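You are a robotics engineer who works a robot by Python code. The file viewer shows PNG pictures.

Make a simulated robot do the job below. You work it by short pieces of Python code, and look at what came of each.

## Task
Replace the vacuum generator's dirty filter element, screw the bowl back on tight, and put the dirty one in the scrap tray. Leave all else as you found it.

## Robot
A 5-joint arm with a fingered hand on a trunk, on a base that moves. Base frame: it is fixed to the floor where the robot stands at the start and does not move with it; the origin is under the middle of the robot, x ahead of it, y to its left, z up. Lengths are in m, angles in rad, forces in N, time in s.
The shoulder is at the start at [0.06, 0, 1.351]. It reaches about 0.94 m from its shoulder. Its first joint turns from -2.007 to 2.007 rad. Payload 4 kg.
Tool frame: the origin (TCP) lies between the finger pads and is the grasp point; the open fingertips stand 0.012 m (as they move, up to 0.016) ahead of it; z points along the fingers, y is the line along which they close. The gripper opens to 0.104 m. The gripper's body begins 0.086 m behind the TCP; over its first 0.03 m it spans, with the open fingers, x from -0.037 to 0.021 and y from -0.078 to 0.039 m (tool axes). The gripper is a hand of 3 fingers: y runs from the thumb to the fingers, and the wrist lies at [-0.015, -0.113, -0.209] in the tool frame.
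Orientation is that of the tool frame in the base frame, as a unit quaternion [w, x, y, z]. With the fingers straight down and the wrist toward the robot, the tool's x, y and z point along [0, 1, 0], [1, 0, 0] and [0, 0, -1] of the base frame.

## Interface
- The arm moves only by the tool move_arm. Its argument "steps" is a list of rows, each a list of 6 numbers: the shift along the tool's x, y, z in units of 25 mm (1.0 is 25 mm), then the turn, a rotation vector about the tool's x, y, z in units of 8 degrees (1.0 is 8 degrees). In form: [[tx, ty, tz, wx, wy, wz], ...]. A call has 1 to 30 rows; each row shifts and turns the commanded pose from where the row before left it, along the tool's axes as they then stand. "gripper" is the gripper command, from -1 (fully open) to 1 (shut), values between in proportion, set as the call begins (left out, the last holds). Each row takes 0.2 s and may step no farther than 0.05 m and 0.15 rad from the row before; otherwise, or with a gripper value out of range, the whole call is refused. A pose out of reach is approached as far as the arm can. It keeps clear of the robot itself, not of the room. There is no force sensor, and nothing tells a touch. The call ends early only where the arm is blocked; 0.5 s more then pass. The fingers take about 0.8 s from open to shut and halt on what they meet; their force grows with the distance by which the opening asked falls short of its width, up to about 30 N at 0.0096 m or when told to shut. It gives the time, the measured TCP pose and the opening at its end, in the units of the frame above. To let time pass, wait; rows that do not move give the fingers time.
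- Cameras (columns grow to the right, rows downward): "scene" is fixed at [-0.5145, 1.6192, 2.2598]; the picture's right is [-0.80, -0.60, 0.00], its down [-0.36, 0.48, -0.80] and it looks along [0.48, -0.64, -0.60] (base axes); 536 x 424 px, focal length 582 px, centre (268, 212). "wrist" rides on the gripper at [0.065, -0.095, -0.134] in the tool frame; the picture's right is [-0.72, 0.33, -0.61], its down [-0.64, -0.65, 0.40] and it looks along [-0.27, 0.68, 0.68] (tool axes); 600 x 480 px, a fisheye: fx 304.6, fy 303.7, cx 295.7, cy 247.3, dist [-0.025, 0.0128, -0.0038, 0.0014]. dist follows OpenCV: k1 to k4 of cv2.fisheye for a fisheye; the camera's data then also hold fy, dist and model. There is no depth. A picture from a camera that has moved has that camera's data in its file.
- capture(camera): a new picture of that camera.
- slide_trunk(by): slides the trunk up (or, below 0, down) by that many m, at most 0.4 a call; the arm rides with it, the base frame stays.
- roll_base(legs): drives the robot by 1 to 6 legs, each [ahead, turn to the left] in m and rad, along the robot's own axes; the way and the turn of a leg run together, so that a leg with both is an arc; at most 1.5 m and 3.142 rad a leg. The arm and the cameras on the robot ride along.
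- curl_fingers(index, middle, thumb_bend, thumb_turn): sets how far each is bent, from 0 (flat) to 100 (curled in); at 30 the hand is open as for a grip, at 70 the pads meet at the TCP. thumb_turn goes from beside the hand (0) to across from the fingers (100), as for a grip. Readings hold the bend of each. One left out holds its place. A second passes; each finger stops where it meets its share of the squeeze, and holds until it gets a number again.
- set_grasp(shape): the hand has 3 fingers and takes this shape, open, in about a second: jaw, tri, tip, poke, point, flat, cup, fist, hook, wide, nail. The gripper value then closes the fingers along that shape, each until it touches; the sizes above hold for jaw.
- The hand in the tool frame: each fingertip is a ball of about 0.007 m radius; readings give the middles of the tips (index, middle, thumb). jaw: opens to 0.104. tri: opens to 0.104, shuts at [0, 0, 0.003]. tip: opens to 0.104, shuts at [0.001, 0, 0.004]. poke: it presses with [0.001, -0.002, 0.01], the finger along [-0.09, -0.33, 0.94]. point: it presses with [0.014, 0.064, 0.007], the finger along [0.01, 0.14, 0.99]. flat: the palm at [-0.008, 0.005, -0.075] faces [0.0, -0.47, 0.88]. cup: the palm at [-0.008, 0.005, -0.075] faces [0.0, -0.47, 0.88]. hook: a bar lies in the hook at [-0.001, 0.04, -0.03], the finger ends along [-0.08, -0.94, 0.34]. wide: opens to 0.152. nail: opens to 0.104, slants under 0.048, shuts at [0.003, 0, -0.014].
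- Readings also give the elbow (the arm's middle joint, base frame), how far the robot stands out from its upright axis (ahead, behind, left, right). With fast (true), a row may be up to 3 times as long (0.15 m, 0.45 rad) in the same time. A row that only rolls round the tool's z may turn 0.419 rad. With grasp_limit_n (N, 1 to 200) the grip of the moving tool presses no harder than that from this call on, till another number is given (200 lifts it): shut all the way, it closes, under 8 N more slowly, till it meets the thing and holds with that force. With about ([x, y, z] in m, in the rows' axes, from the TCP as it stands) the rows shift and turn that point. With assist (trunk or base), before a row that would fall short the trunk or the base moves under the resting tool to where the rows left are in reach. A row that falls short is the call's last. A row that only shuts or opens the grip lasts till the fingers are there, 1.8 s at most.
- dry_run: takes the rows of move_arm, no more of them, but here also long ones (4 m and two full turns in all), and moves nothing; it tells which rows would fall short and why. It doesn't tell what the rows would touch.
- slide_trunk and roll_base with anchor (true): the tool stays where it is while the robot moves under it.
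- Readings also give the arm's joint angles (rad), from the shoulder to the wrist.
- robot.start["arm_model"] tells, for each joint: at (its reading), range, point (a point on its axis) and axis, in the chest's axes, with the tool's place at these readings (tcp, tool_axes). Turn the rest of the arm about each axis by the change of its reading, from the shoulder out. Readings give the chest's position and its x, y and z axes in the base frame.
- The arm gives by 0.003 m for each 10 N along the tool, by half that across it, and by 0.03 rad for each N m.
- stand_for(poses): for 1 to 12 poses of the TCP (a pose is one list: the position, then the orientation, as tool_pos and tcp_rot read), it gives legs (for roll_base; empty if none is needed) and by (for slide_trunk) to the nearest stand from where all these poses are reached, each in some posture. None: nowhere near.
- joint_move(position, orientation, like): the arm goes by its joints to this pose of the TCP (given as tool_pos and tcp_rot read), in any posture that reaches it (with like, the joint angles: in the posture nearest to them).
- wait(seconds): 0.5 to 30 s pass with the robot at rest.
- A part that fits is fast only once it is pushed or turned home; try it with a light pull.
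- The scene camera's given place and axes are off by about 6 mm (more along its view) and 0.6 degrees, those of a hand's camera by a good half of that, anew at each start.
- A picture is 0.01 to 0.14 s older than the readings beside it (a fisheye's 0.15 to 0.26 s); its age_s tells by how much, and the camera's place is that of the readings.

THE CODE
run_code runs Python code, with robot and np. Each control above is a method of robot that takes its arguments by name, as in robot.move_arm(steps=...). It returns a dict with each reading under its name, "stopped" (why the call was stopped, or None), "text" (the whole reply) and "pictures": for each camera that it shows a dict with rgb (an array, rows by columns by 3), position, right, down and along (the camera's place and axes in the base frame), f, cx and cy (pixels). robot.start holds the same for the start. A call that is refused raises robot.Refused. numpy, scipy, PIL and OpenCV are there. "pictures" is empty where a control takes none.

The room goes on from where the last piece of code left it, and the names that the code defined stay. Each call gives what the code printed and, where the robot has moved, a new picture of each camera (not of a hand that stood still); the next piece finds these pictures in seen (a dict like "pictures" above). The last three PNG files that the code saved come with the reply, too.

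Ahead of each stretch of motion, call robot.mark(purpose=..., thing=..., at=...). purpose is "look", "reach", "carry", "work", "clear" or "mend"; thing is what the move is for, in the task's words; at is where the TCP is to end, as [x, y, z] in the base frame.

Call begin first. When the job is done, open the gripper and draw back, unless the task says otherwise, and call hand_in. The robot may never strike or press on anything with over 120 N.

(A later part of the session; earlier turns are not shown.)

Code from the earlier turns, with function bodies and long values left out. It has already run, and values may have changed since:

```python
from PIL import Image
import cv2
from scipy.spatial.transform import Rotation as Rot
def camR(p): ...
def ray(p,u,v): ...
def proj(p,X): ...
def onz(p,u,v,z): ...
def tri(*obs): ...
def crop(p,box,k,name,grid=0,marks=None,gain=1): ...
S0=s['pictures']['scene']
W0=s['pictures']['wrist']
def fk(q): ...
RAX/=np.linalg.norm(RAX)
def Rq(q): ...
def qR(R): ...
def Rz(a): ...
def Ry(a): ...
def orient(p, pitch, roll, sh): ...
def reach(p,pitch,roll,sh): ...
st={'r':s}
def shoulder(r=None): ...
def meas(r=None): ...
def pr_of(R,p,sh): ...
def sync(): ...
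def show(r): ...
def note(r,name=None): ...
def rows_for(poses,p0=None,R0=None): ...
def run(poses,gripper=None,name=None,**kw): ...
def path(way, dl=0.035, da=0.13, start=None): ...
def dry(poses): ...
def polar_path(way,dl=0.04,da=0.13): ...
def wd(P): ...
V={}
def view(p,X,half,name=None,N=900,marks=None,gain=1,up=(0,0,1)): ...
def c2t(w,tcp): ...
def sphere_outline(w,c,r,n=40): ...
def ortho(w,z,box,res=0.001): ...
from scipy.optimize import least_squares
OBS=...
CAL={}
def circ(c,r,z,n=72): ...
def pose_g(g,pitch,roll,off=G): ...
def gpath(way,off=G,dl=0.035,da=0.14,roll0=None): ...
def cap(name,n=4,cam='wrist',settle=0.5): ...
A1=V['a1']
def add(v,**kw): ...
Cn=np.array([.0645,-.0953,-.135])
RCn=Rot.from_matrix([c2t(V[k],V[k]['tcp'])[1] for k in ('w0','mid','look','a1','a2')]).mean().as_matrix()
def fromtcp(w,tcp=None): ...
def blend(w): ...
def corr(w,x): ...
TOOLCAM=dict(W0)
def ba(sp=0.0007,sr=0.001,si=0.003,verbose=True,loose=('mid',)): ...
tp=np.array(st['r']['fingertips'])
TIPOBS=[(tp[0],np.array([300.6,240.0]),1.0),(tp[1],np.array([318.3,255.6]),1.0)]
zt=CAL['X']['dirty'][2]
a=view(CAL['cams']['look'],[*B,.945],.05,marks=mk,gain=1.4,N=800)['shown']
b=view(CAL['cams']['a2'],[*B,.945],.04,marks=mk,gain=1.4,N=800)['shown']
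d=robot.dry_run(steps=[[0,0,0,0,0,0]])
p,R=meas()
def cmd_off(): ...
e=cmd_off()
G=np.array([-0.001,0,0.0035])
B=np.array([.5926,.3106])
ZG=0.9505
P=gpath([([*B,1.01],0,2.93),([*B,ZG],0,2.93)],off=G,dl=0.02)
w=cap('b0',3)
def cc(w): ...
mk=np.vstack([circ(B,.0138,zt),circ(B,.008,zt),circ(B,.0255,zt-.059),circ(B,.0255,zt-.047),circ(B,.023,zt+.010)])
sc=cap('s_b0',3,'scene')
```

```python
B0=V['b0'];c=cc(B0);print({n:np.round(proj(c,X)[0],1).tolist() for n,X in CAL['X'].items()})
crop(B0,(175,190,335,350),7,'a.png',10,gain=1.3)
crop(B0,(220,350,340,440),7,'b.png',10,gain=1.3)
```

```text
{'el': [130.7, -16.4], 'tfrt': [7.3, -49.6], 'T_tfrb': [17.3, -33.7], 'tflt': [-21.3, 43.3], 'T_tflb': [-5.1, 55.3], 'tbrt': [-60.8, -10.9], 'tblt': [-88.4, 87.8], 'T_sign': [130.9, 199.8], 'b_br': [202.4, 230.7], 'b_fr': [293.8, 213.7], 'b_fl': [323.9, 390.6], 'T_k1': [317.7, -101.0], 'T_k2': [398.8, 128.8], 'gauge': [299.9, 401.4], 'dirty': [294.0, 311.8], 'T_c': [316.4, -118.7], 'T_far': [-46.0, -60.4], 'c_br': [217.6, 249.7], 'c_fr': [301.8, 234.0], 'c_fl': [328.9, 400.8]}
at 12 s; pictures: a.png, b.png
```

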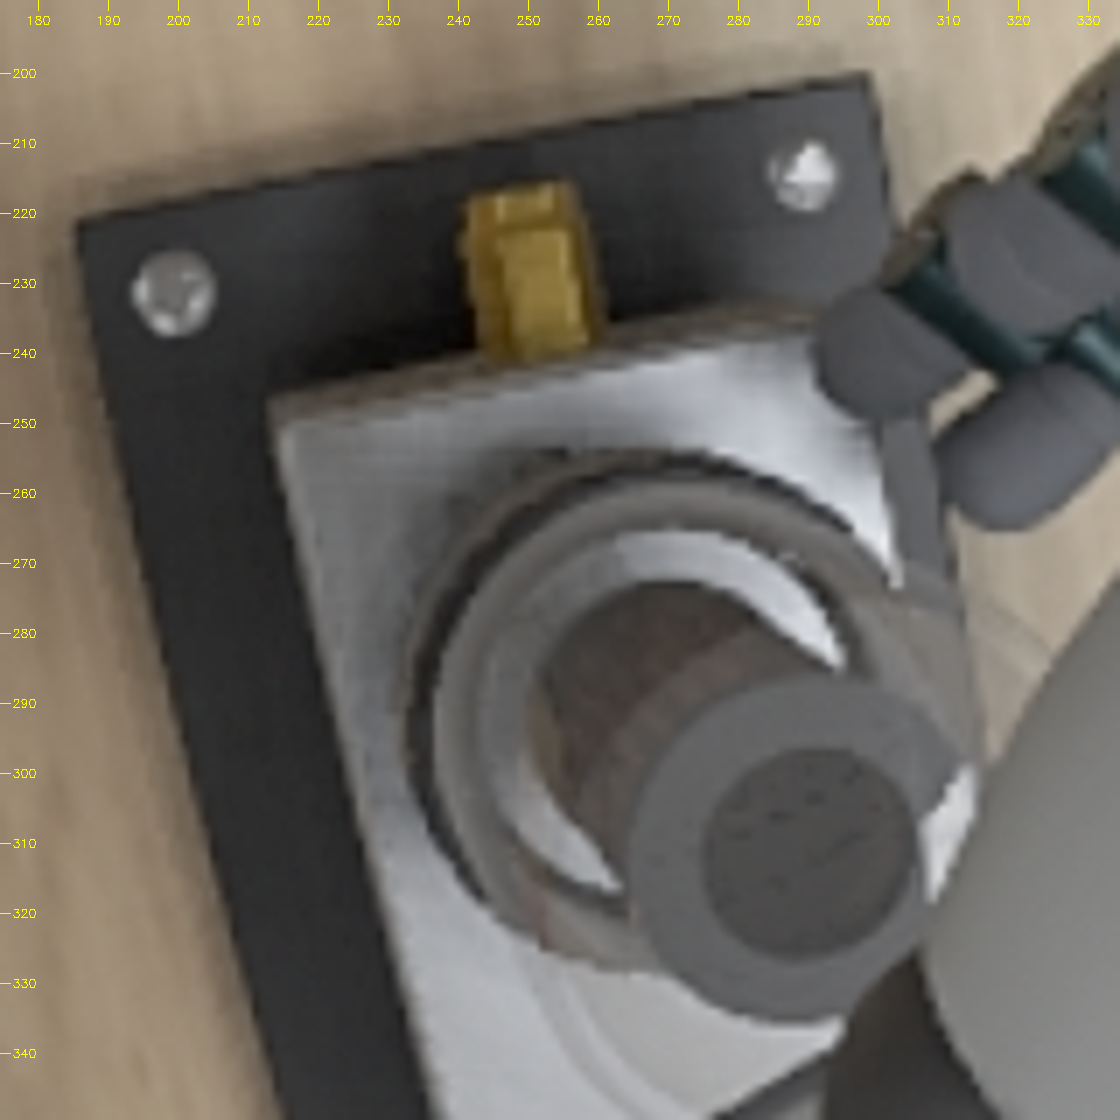

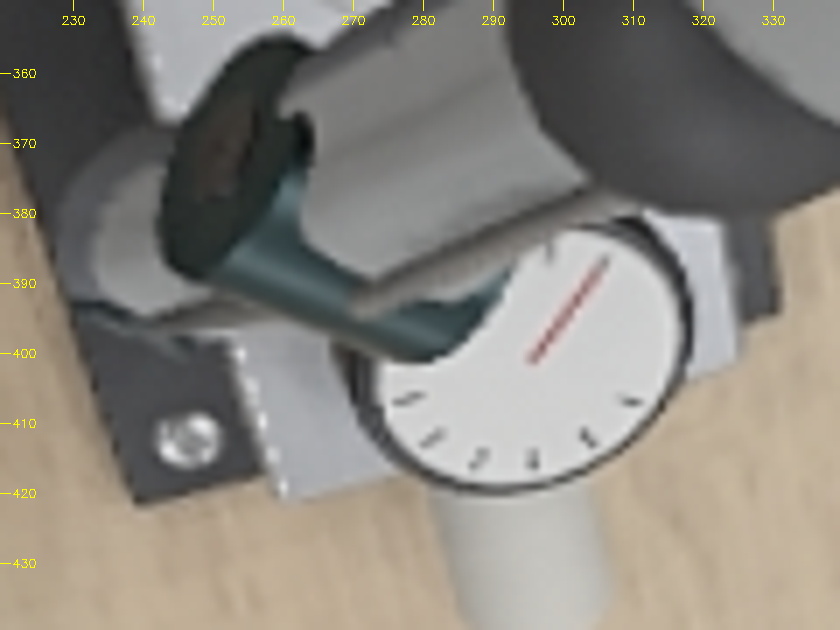

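```python
add('b0',b_br=(199.4,231.4),b_fr=(289.2,214.5),dirty=(290.2,311.4),gauge=(295.3,401.3),c_br=(214.3,250),c_fl=(325.5,402.5))
for k in ('b0',): print(k,*c2t(V[k],V[k]['tcp']))
ba(sp=.001,sr=.002)
c=CAL['cams']['b0'];tc=CAL['tc']
Rt=camR(c)@camR(tc).T;pt=c['position']-Rt@tc['position']
print('tcp by vision',pt,'cmd',st['p'],'meas',meas()[0],np.degrees(Rot.from_matrix(Rt@st['R'].T).as_rotvec()))
print('G by vision',pt+Rt@G,CAL['X']['dirty'])
```

```text
b0 [ 0.0655 -0.0937 -0.1377] [[-0.7188 -0.6417 -0.2677]
 [ 0.329  -0.653   0.6821]
 [-0.6124  0.4023  0.6805]]
cost 45.940352665129886 wrist [0.3799 2.9908 2.1513] [-0.0906  0.2725  0.0694] [0.0013 0.0004 0.0002] sd [0.7102 0.5911 1.5236] [0.1659 0.1903 0.1464]
scene [-3.0896  9.0546 -5.1935] [-0.1034 -0.1159 -0.027 ] table 0.8608102779108753 0.002089122750219517
a1 [-0.7136  0.4158  0.6802] [-0.0917 -0.0328  0.1067]
a2 [-0.6674 -0.7521 -0.1746] [ 0.1108 -0.0815 -0.9561]
b0 [ 1.2955  0.1083 -0.7128] [ 0.0698  0.0952 -0.0331]
look [ 0.2694 -0.0422  0.3437] [-0.0571  0.0607  0.1755]
mid [4.2795 3.0309 3.2759] [-0.8683  1.4209  0.7583]
w0 [-0.0871  0.0061 -0.1502] [-0.0177 -0.0088  0.0196]
el [0.7261 0.0514 0.9074] [1.3 1.  1.7] {'w0': [0.1, 0.0], 'mid': [-0.1, -0.0], 'look': [0.1, -0.1], 'S': [0.2, 0.0], 'a1': [0.3, 0.4], 'a2': [-0.4, 0.1]}
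tfrt [ 0.9331 -0.0772  0.8942] [2.5 1.6 2.1] {'w0': [-0.0, 0.0], 'mid': [-0.1, -0.2], 'look': [-0.1, 0.4], 'S': [-0.1, -0.1], 'a1': [0.1, -0.2]}
T_tfrb [ 0.9322 -0.0769  0.8609] [2.5 1.6 2.1] {'w0': [-0.4, 0.1], 'mid': [0.2, 0.3], 'look': [-0.1, -0.3], 'S': [0.2, 0.0], 'a1': [0.2, -0.3]}
tflt [0.8986 0.0761 0.8933] [2.1 1.3 2.1] {'w0': [-0.5, -0.2], 'mid': [0.7, 0.2], 'S': [-0.1, -0.2], 'a1': [-0.2, 0.1]}
T_tflb [0.8967 0.0752 0.8612] [2.1 1.3 2.1] {'w0': [0.2, -0.3], 'mid': [-0.0, 0.5], 'S': [0.4, 0.1], 'a1': [-0.4, -0.1]}
tbrt [ 1.0438 -0.0506  0.8949] [3.1 1.8 2.3] {'w0': [0.3, 0.0], 'mid': [-0.3, -0.2], 'S': [-0.3, -0.2], 'a1': [0.1, 0.3]}
tblt [1.0136 0.1001 0.892 ] [3.1 1.5 2.5] {'w0': [0.3, 0.4], 'mid': [-0.2, -0.6], 'a1': [0.1, 0.1]}
T_sign [0.7032 0.243  0.8607] [1.5 1.  2.2] {'mid': [-0.0, -0.1], 'look': [-0.0, 0.1]}
b_br [0.6405 0.2692 0.8666] [0.8 0.7 1.9] {'mid': [0.1, -0.0], 'look': [0.0, 0.1], 'a1': [0.1, 0.1], 'a2': [0.1, 0.2], 'b0': [-0.1, -0.0]}
b_fr [0.5638 0.2545 0.8658] [0.8 0.7 1.8] {'look': [0.0, -0.1], 'S': [-0.0, 0.6], 'a1': [0.0, -0.0], 'a2': [-0.5, 0.1], 'b0': [0.4, -0.2]}
b_fl [0.5299 0.4303 0.8662] [0.9 1.2 2. ] {'look': [0.2, 0.0], 'S': [-0.1, 0.2], 'a1': [0.0, 0.2]}
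T_k1 [ 0.5291 -0.273   0.8609] [2.4 2.5 2.3] {'w0': [0.1, -0.0], 'S': [-0.1, 0.2]}
T_k2 [0.4465 0.1576 0.8605] [1.  0.9 2.1] {'look': [-0.2, -0.2], 'S': [0.0, -0.4], 'a2': [-0.0, -0.3]}
gauge [0.5759 0.3967 0.9261] [0.8 1.  1.6] {'look': [-0.1, 0.3], 'S': [-0.0, 0.1], 'a1': [0.1, -0.2], 'b0': [0.1, 0.3]}
dirty [0.5927 0.3103 0.9673] [0.7 0.7 1.4] {'look': [-0.1, -0.1], 'S': [-0.1, -0.1], 'a1': [0.2, -0.2], 'a2': [0.4, -0.1], 'b0': [-0.2, 0.2]}
T_c [ 0.5288 -0.3606  0.8608] [2.6 3.4 2.3] {'w0': [-0.0, 0.1], 'S': [-0.0, -0.2]}
T_far [ 1.1655 -0.2415  0.8606] [4.4 2.7 2.3] {'w0': [0.0, -0.1], 'S': [0.1, -0.0]}
c_br [0.6296 0.2817 0.9041] [0.8 0.7 1.9] {'a1': [-0.2, 0.2], 'a2': [0.1, 0.2], 'look': [0.5, 0.6], 'b0': [-0.1, 0.1]}
c_fr [0.569  0.2707 0.9059] [0.7 0.7 1.7] {'a1': [-0.4, 0.0], 'a2': [0.0, -0.5], 'look': [-0.0, -0.1]}
c_fl [0.5415 0.4172 0.9052] [0.8 1.1 1.8] {'a1': [-0.1, -0.2], 'look': [-0.1, -0.5], 'b0': [0.1, -0.5]}
tcp by vision [0.5922 0.3072 0.9546] cmd [0.592  0.3083 0.9533] meas [0.594  0.3087 0.9529] [-0.1998  0.1164 -0.1747]
G by vision [0.5928 0.3094 0.9518] [0.5927 0.3103 0.9673]
at 12 s; pictures: none, as the robot has not moved
```

```python
w=cap('b0b',2,settle=0)
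def shift(a,b,box):
    f=lambda x:cv2.cvtColor(x['rgb'],cv2.COLOR_RGB2GRAY)[box[1]:box[3],box[0]:box[2]].astype(np.float32)
    return cv2.phaseCorrelate(f(a),f(b),cv2.createHanningWindow((box[2]-box[0],box[3]-box[1]),cv2.CV_32F))
print(shift(B0,w,(20,200,280,420)),shift(B0,w,(90,0,200,80)),w['position'],B0['position'],w['age_s'],B0['spread'],w['spread'])
print(shift(B0,seen['wrist'],(20,200,280,420)),seen['wrist']['position'])
```

```text
((0.004614239623833782, 0.5188706375902683), 0.9924312967685024) ((-0.01870666097070739, 0.00717816288118911), 0.9984558545053005) [0.6387 0.2605 1.1194] [0.6387 0.2605 1.1194] 0.242 [2.9, 2.53, 0.0] [9.65, 0.0]
((0.016048499463749977, 0.5043522324782828), 0.9905797146769708) [0.6387 0.2605 1.1194]
at 12 s; pictures: none, as the robot has not moved
```

```python
B=np.array([.5927,.3104]);ZG=0.9555
def hold(n=1): return [(st['p'],st['R'])]*n
pp=pose_g([*B,ZG],0,2.93,G)
robot.mark(purpose='reach',thing='bowl of the vacuum generator',at=[float(x) for x in pp[0]])
r=run([pp]*5,gripper=1.0,grasp_limit_n=25)
print(r['fingertips'])
def tipsw(r=None):
    p,R=meas(r);t=p+np.array((r or st['r'])['fingertips'])@R.T
    return np.c_[np.linalg.norm(t[:,:2]-B,axis=1),np.degrees(np.arctan2(t[:,1]-B[1],t[:,0]-B[0])),t[:,2]]
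print(tipsw())
w=cap('g0',3,settle=0)
view(cc(w),[*B,.945],.06,'a.png',gain=1.4)
sc=cap('s_g0',3,'scene',settle=0);view(corr(sc,CAL['s']),[*B,.97],.10,'b.png',gain=1.2,N=700)
```

```text
t 13.9 pos [0.5933, 0.3079, 0.9587] gap 0.0594 bend [47.0, 48.0, 46.0, 99.0] q [-0.654, 0.991, 0.0, 1.749, 0.0, 0.403, 2.932] stopped None
  err mm [ 1.2028 -0.2476  0.4047] deg [-0.2034  0.0068 -0.3516]
[[0.0066, 0.0358, 0.0043], [-0.011, 0.0347, 0.0043], [0.0003, -0.0398, 0.0031]]
[[   0.0289 -113.1428    0.9338]
 [   0.0281 -149.0915    0.9344]
 [   0.0323   45.1168    0.9801]]
at 14 s; pictures: scene, wrist, a.png, b.png
```

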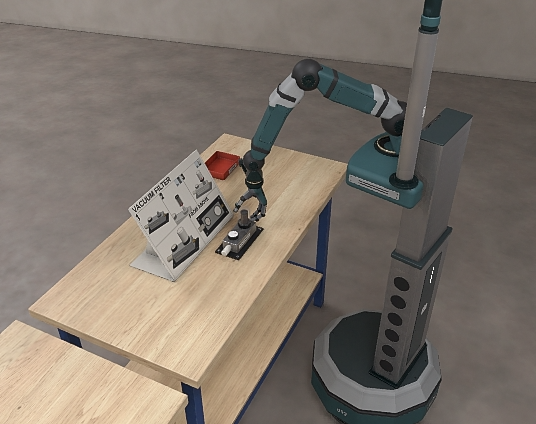

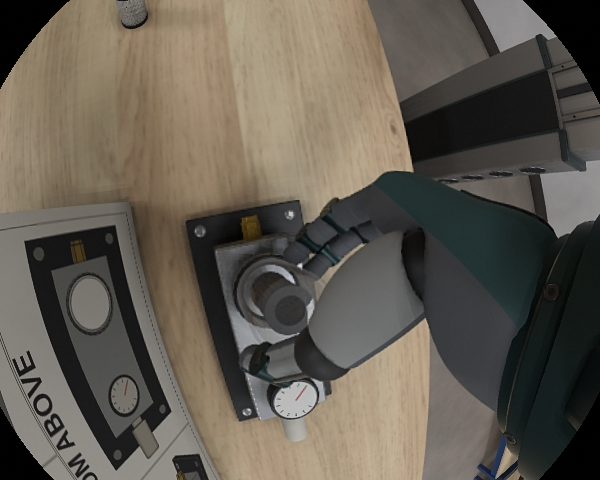

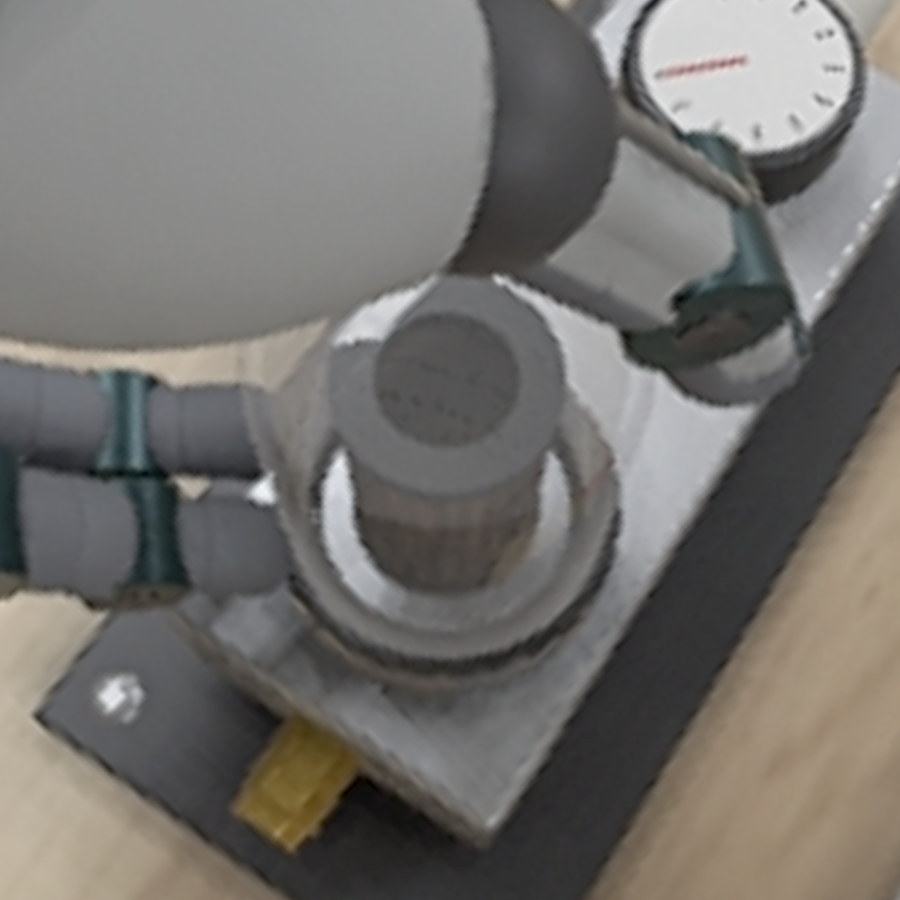

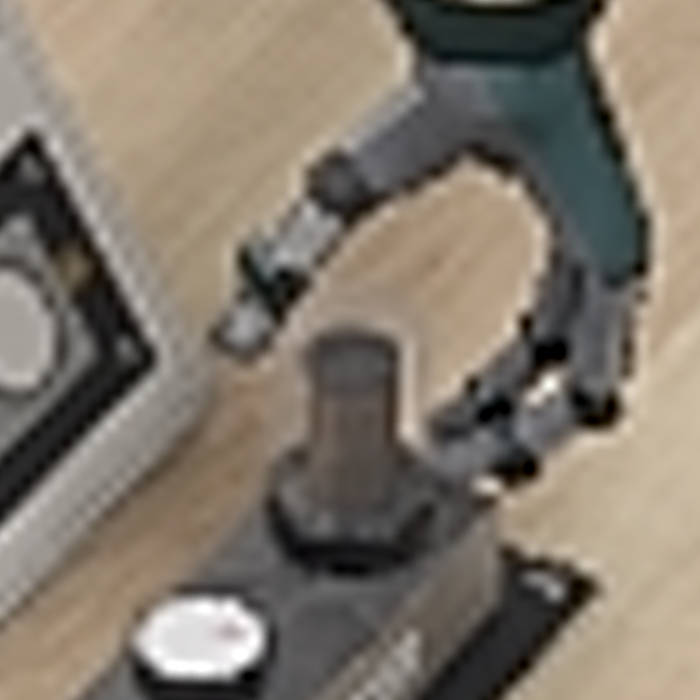

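```python
PITCH=0.003
def zg(roll): return ZG+PITCH*(2.93-roll)/(2*np.pi)
P=gpath([([*B,zg(1.9)],0,1.9)],off=G,da=0.11);P+=P[-1:]
robot.mark(purpose='work',thing='unscrew the bowl',at=[float(x) for x in P[-1][0]])
r=run(P);print(r['fingertips']);print(tipsw())
w=cap('g1',3,settle=0)
def toolview(w,name=None,half=.04,N=800,gain=1.5,zoff=-0.02,marks=None):
    t=dict(CAL['tc']);t['rgb']=w['rgb']
    return view(t,G-RAX*zoff,half,name,N=N,gain=gain,up=-RAX,marks=marks)
Image.fromarray(np.hstack([toolview(V['g0'])['rgb'],toolview(w)['rgb']])).save('a.png')
sc=cap('s_g1',3,'scene',settle=0);view(corr(sc,CAL['s']),[*B,.97],.10,'b.png',gain=1.2,N=700)
```

```text
t 16.1 pos [0.5957, 0.3078, 0.9594] gap 0.0507 bend [50.0, 49.0, 55.0, 100.0] q [-0.583, 1.009, 0.0, 1.691, 0.0, 0.45, 1.899] stopped None
  err mm [ 1.5018 -0.8134  0.6129] deg [-0.2656  0.4974  0.1316]
[[0.0071, 0.0339, 0.003], [-0.0104, 0.0352, 0.0036], [-0.0012, -0.0351, 0.0028]]
[[  0.03   -57.5891   0.9366]
 [  0.0305 -91.2697   0.9355]
 [  0.0265 102.0774   0.9782]]
at 16 s; pictures: scene, wrist, a.png, b.png
```

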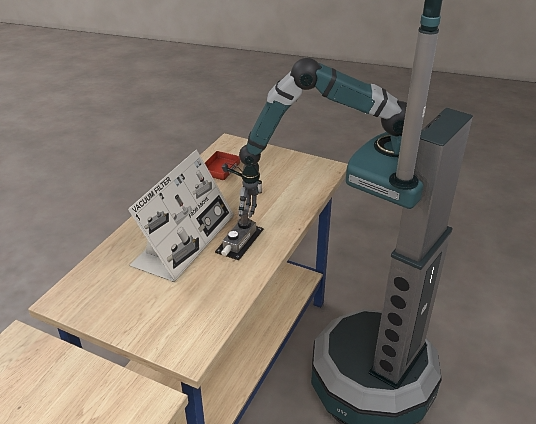

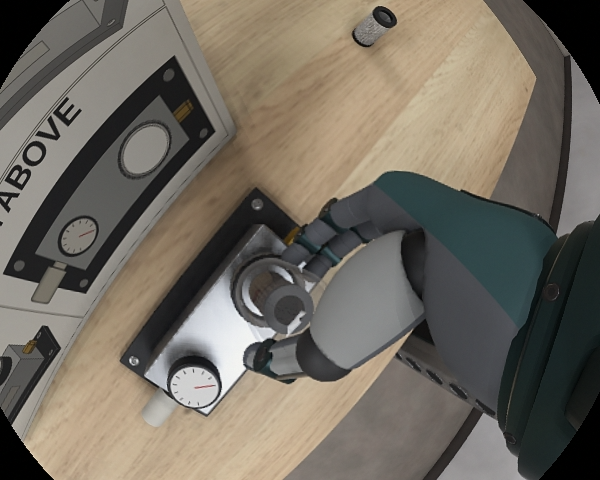

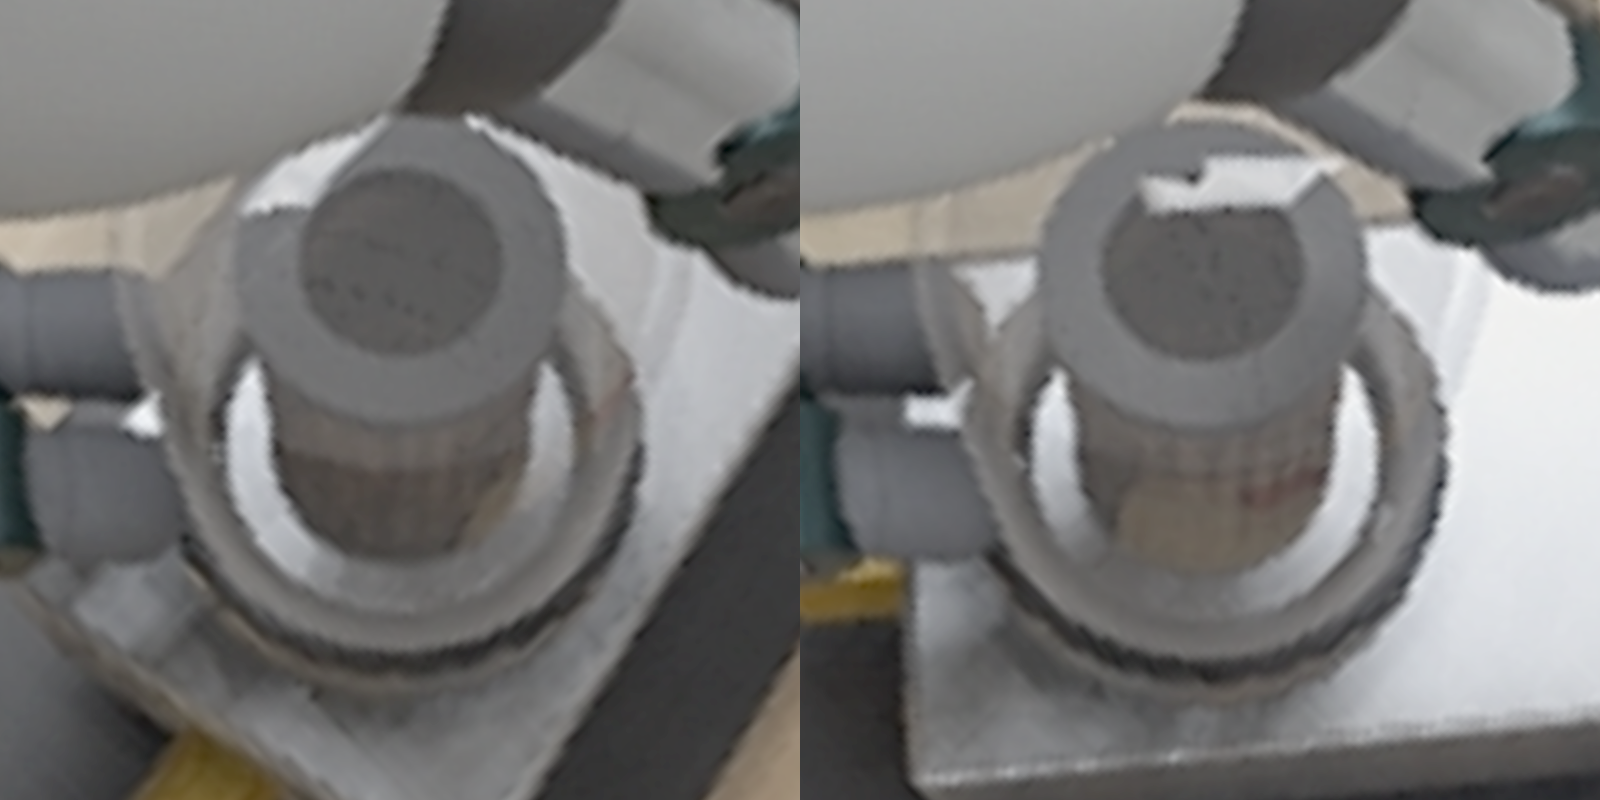

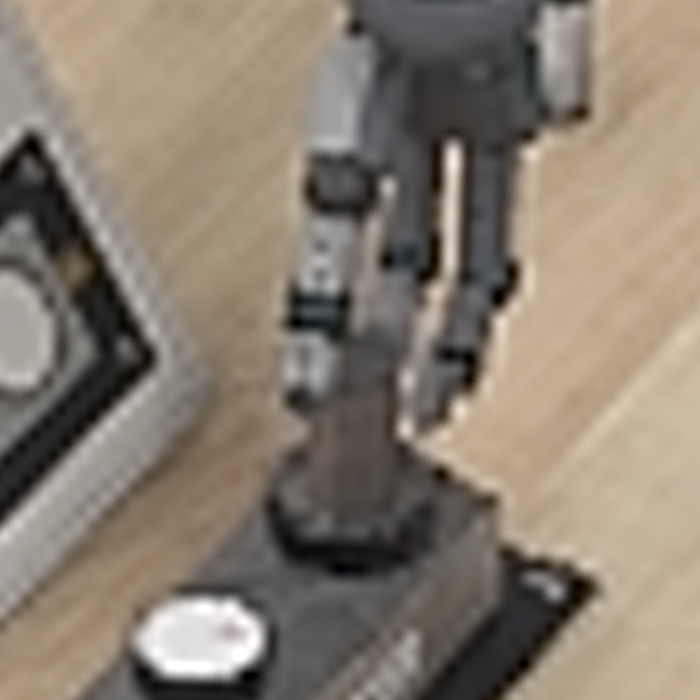

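```python
P=gpath([([*B,zg(-0.5)],0,-0.5)],off=G,da=0.145);P+=P[-1:]
robot.mark(purpose='work',thing='unscrew the bowl',at=[float(x) for x in P[-1][0]])
r=run(P,grasp_limit_n=14);print(r['fingertips']);print(tipsw())
w=cap('g2',3,settle=0)
Image.fromarray(np.hstack([toolview(V['g1'])['rgb'],toolview(w)['rgb']])).save('a.png')
sc=cap('s_g2',3,'scene',settle=0)
Image.fromarray(np.hstack([view(corr(V[k],CAL['s']),[*B,.95],.06,gain=1.2,N=600)['rgb'] for k in ('s_g0','s_g2')])).save('b.png')
```

```text
t 20.2 pos [0.5928, 0.3128, 0.9612] gap 0.0546 bend [49.0, 49.0, 49.0, 100.0] q [-0.654, 1.115, 0.0, 1.422, 0.0, 0.592, -0.503] stopped None
  err mm [0.1607 0.0692 1.267 ] deg [ 0.4605 -0.5319  0.0845]
[[0.0061, 0.0339, 0.0038], [-0.011, 0.0339, 0.0034], [0.0003, -0.036, 0.0029]]
[[   0.0281   80.2858    0.938 ]
 [   0.0294   45.7651    0.9384]
 [   0.0285 -116.3903    0.9802]]
at 20 s; pictures: scene, wrist, a.png, b.png
```

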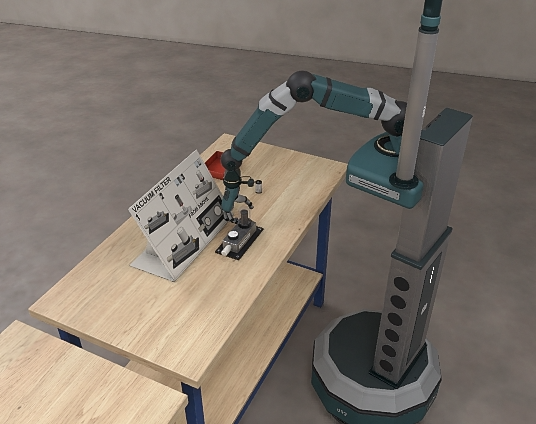

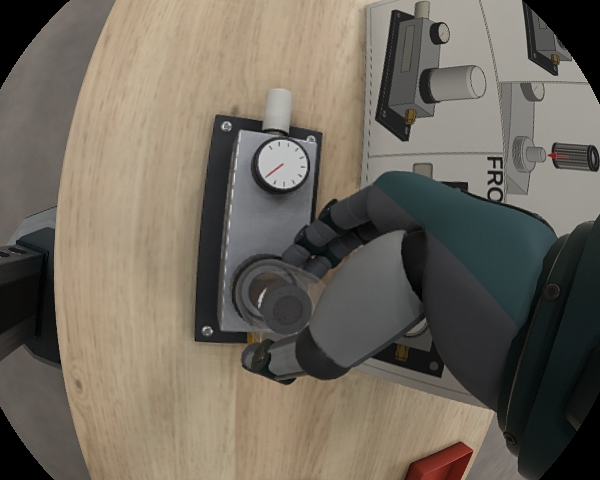

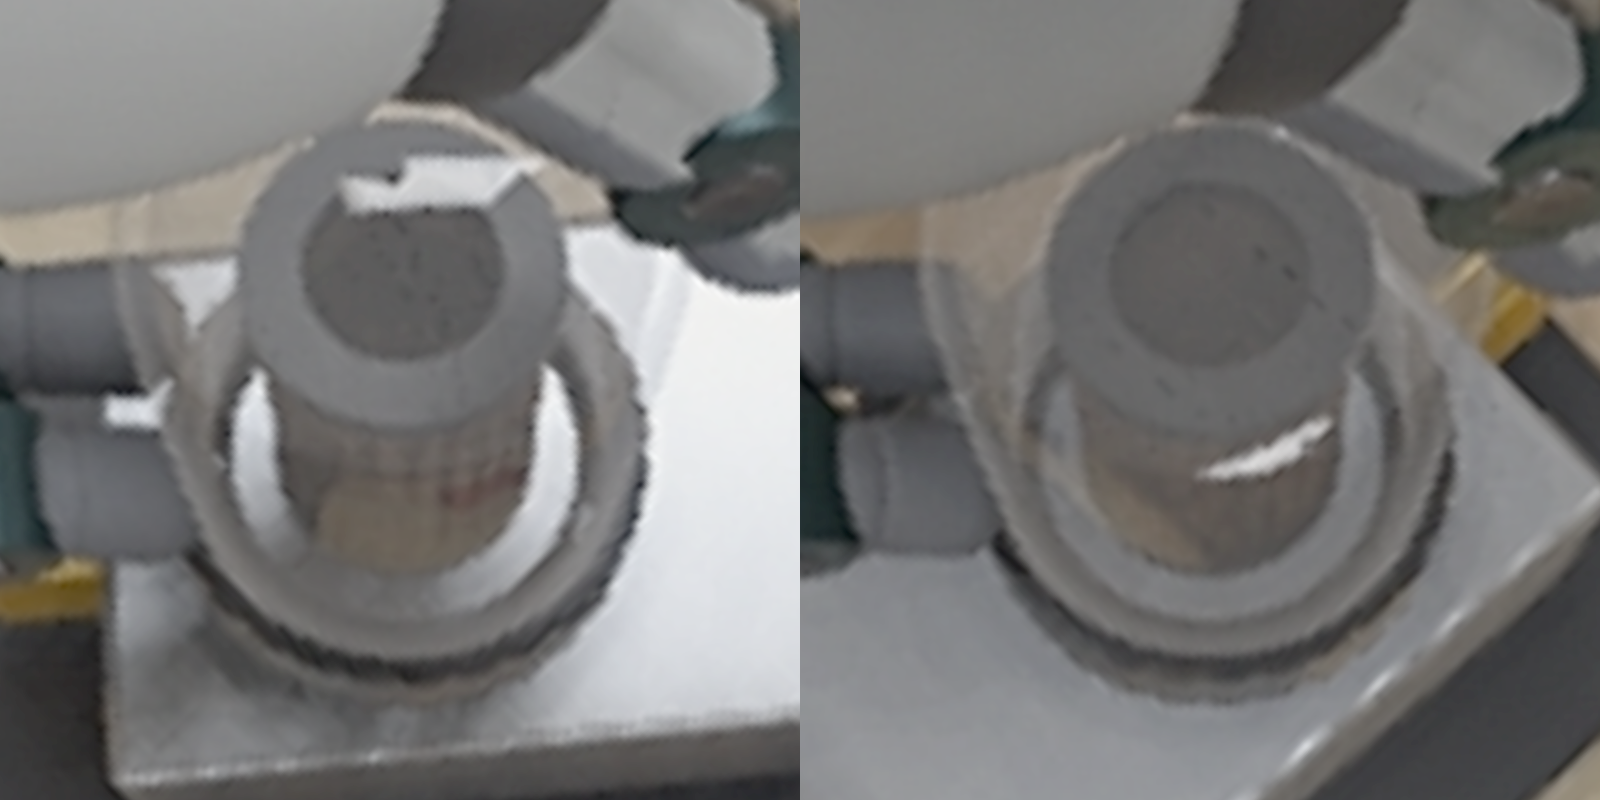

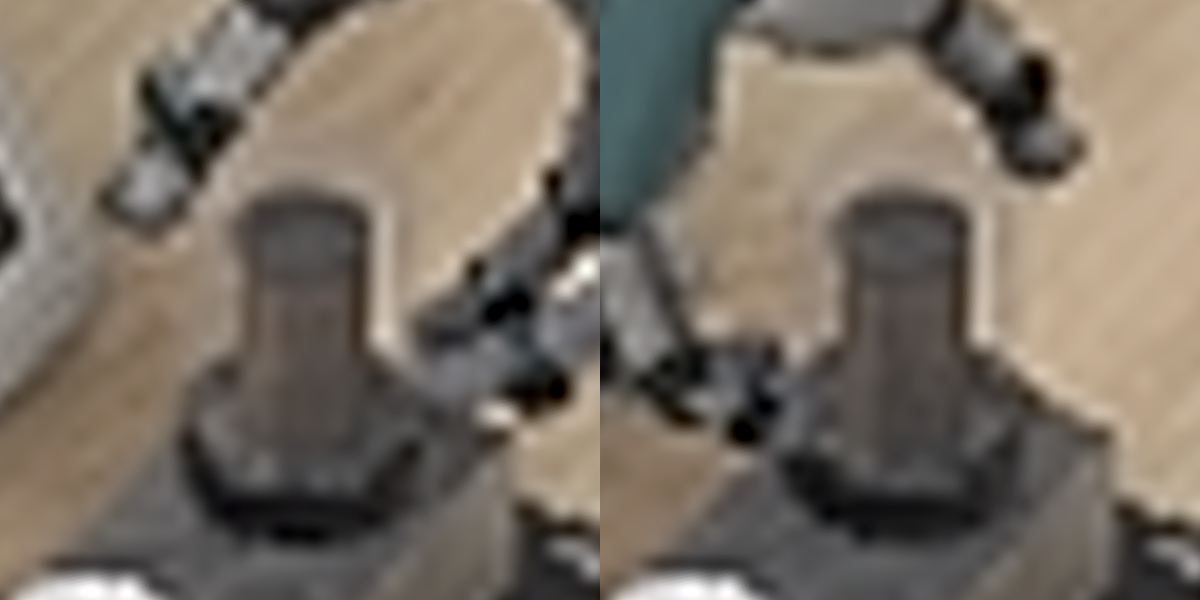

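```python
PITCH=0.0035
P=gpath([([*B,zg(-2.93)],0,-2.93)],off=G,da=0.145);P+=P[-1:]
robot.mark(purpose='work',thing='unscrew the bowl',at=[float(x) for x in P[-1][0]])
r=run(P,grasp_limit_n=10);print(r['fingertips']);print(tipsw())
w=cap('g3',3,settle=0)
Image.fromarray(np.hstack([toolview(V['g0'])['rgb'],toolview(w)['rgb']])).save('a.png')
sc=cap('s_g3',3,'scene',settle=0)
Image.fromarray(np.hstack([view(corr(V[k],CAL['s']),[*B,.95],.06,gain=1.2,N=600)['rgb'] for k in ('s_g0','s_g3')])).save('b.png')
```

```text
t 24.5 pos [0.5926, 0.3083, 0.9622] gap 0.0551 bend [49.0, 49.0, 49.0, 100.0] q [-0.686, 0.99, 0.0, 1.731, 0.0, 0.426, -2.934] stopped None
  err mm [ 1.3162 -0.2477  0.6405] deg [-0.164   0.221   0.1919]
[[0.0053, 0.0354, 0.0041], [-0.0112, 0.0346, 0.0038], [0.0003, -0.036, 0.0029]]
[[   0.0279 -137.7849    0.9377]
 [   0.0281 -172.0548    0.9385]
 [   0.0296   23.3209    0.9814]]
at 24 s; pictures: scene, wrist, a.png, b.png
```

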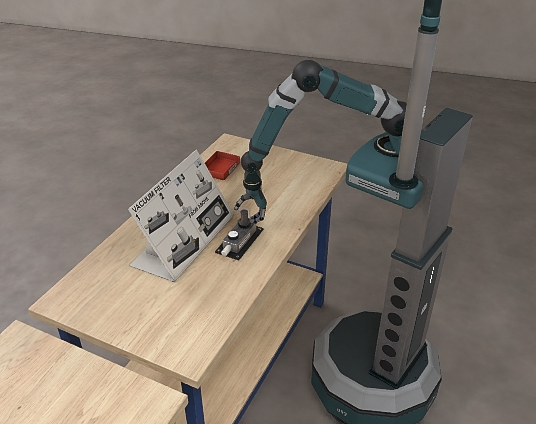

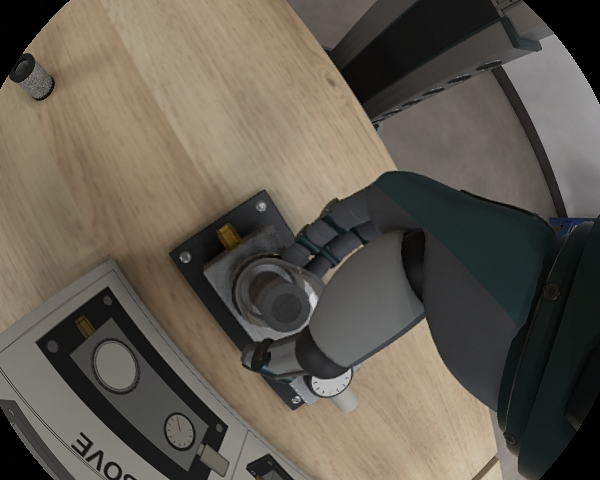

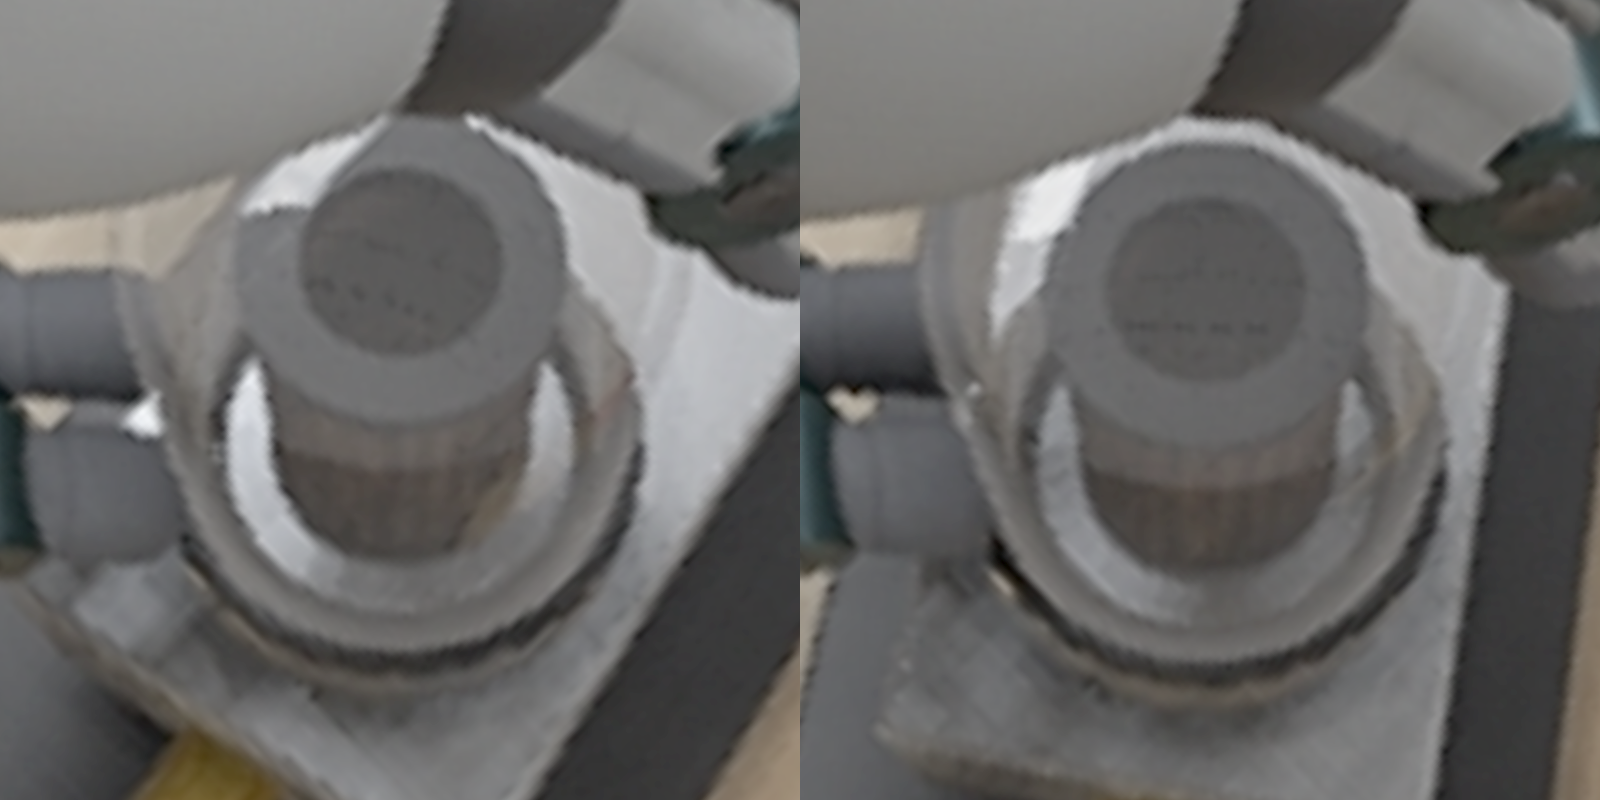

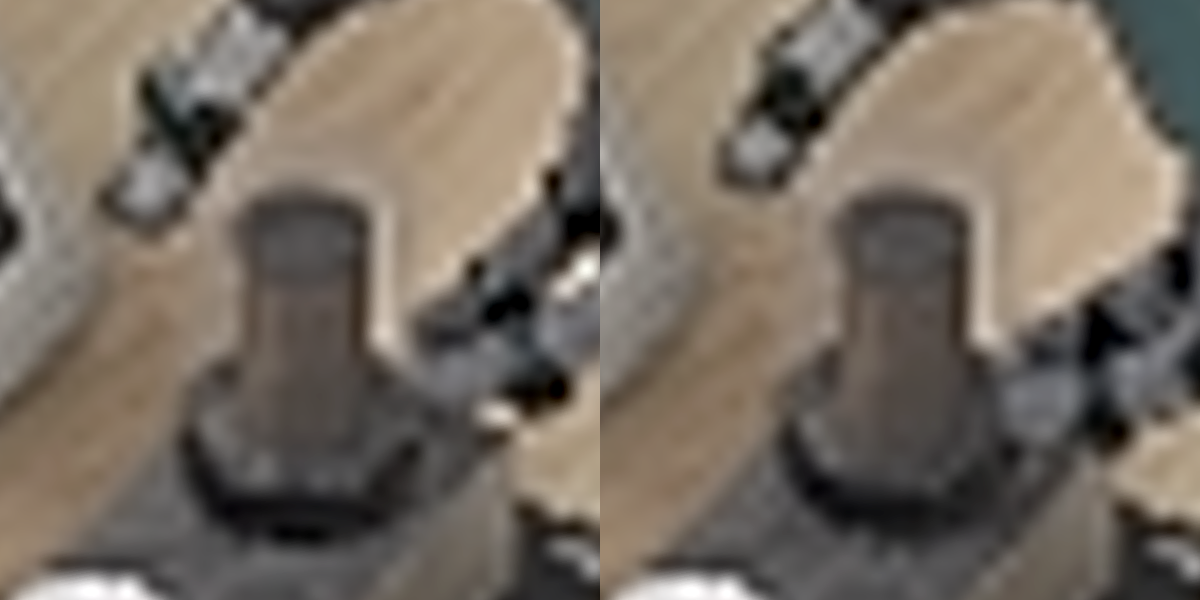

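```python
pp=pose_g([*B,zg(-2.93)+.003],0,-2.93,G)
robot.mark(purpose='work',thing='try whether the bowl is free',at=[float(x) for x in pp[0]])
r=run([pp]*3);print(r['fingertips']);print(tipsw())
w=cap('g4',3,settle=0)
Image.fromarray(np.hstack([toolview(V['g3'])['rgb'],toolview(w)['rgb']])).save('a.png')
sc=cap('s_g4',3,'scene',settle=0)
Image.fromarray(np.hstack([view(corr(V[k],CAL['s']),[*B,.95],.06,gain=1.2,N=600)['rgb'] for k in ('s_g3','s_g4')])).save('b.png')
```

```text
t 25.2 pos [0.5926, 0.3085, 0.9651] gap 0.0547 bend [48.0, 48.0, 51.0, 100.0] q [-0.686, 0.984, 0.0, 1.73, 0.0, 0.431, -2.932] stopped None
  err mm [ 1.3185 -0.0495  0.5405] deg [-0.2375  0.3087  0.1533]
[[0.0053, 0.0354, 0.0041], [-0.0109, 0.0356, 0.0047], [-0.0003, -0.0347, 0.003]]
[[   0.0278 -138.1995    0.9407]
 [   0.0283 -171.7593    0.9401]
 [   0.0287   24.6477    0.9834]]
at 25 s; pictures: scene, wrist, a.png, b.png
```

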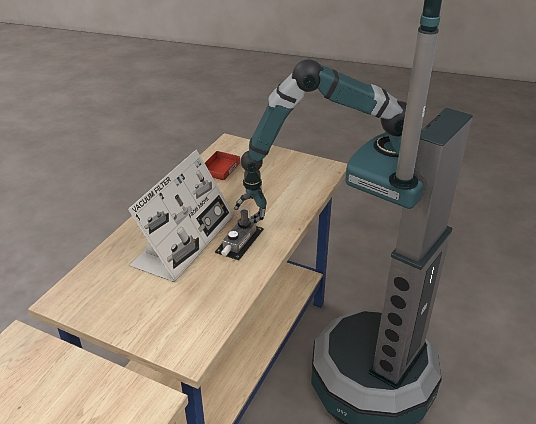

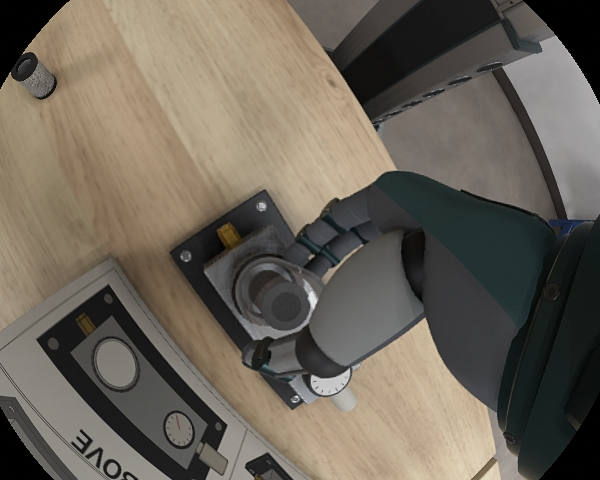

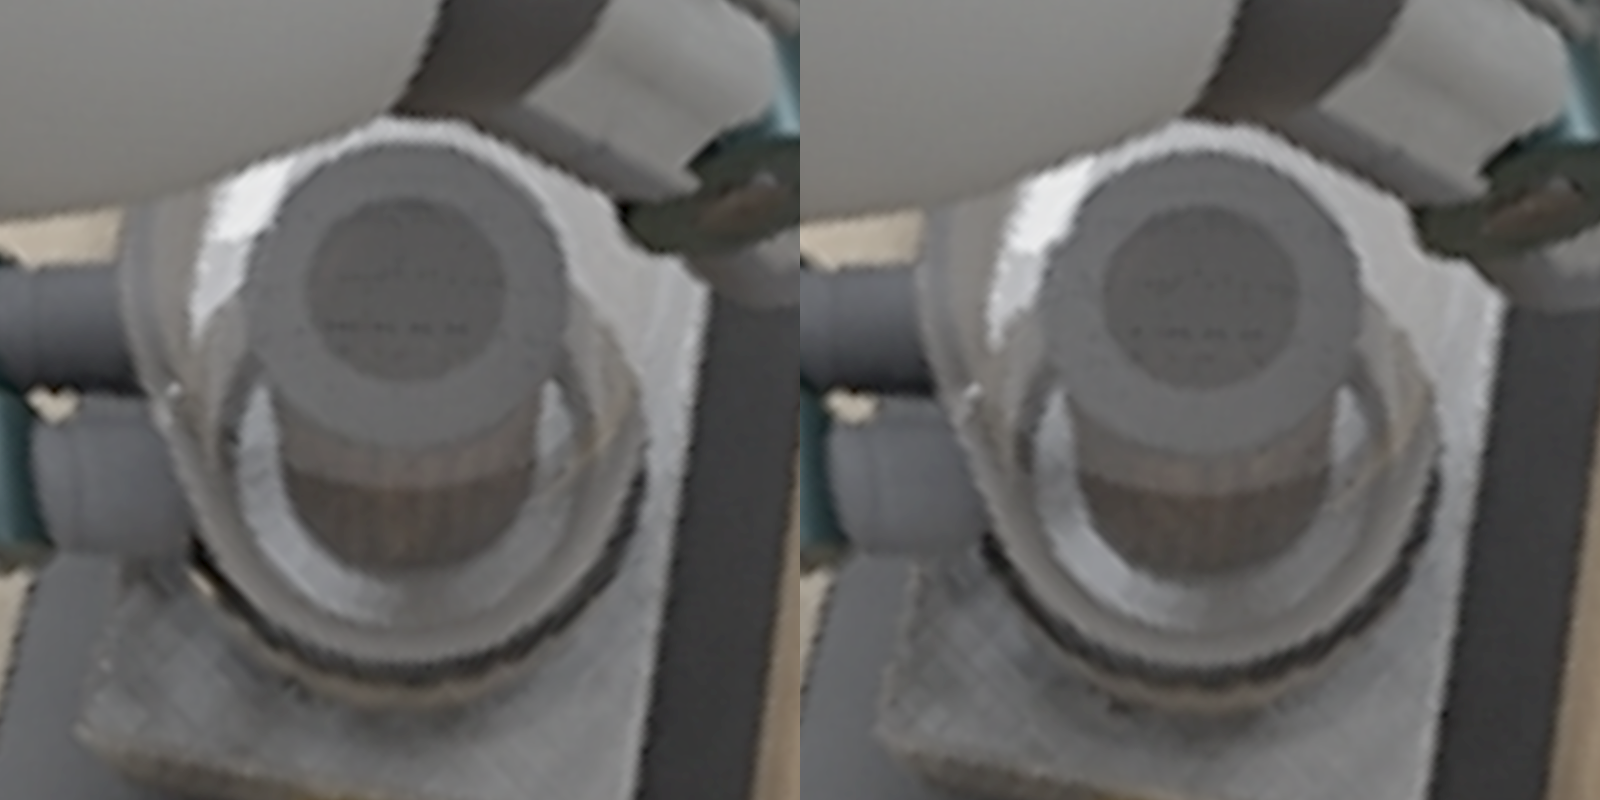

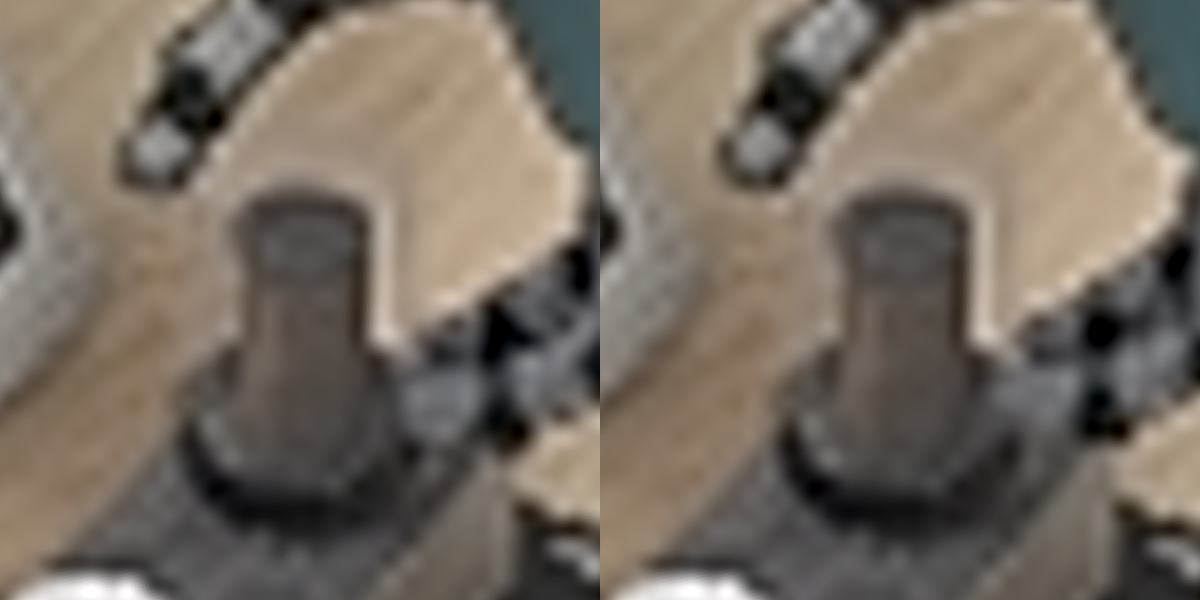

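```python
w5=cap('g4b',4,settle=0.3);sc=cap('s_g4b',6,'scene',settle=0)
for k in ('s_b0','s_g0','s_g1','s_g2','s_g3','s_g4','s_g4b'):
    a=V[k]['rgb'].astype(float).mean(2);ref=a[230:236,241:246].mean()
    print(k,np.round(a[220:231,242:246].mean(1)/ref*100).astype(int), '| top',np.round(a[203:212,242:246].mean(1)/a[196:200,250:260].mean()*100).astype(int))
ims=[toolview(V[k],half=.03,N=600,zoff=.01,gain=1.6)['rgb'] for k in ('g0','g1','g2','g3','g4','g4b')]
Image.fromarray(np.vstack([np.hstack(ims[:3]),np.hstack(ims[3:])])).save('a.png')
```

```text
s_b0 [ 88  87  86  81  98  85  23  24  23 112 107] | top [158 174 174 176 174 182 143  70  78]
s_g0 [ 88  89  87  81  97  89  24  25  22 113 110] | top [116 125 128 131 128 134 106  52  57]
s_g1 [ 84  84  84  78  89  89  23  22  23 109 107] | top [115 111 115 115  66  75  54  45  72]
s_g2 [ 83  80  81  77  89  86  23  20  38 105 106] | top [96 96 93 90 92 96 74 33 38]
s_g3 [ 89  88  87  82  81  67  25  20  55  92 108] | top [208 200 202 198 203 214 166  76  94]
s_g4 [ 88  89  88  82  80  66  23  20  55  92 108] | top [192 185 187 184 190 200 155  71  88]
s_g4b [ 88  89  87  82  80  65  24  19  55  92 107] | top [192 185 187 185 190 199 155  71  88]
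at 25 s; pictures: a.png
```

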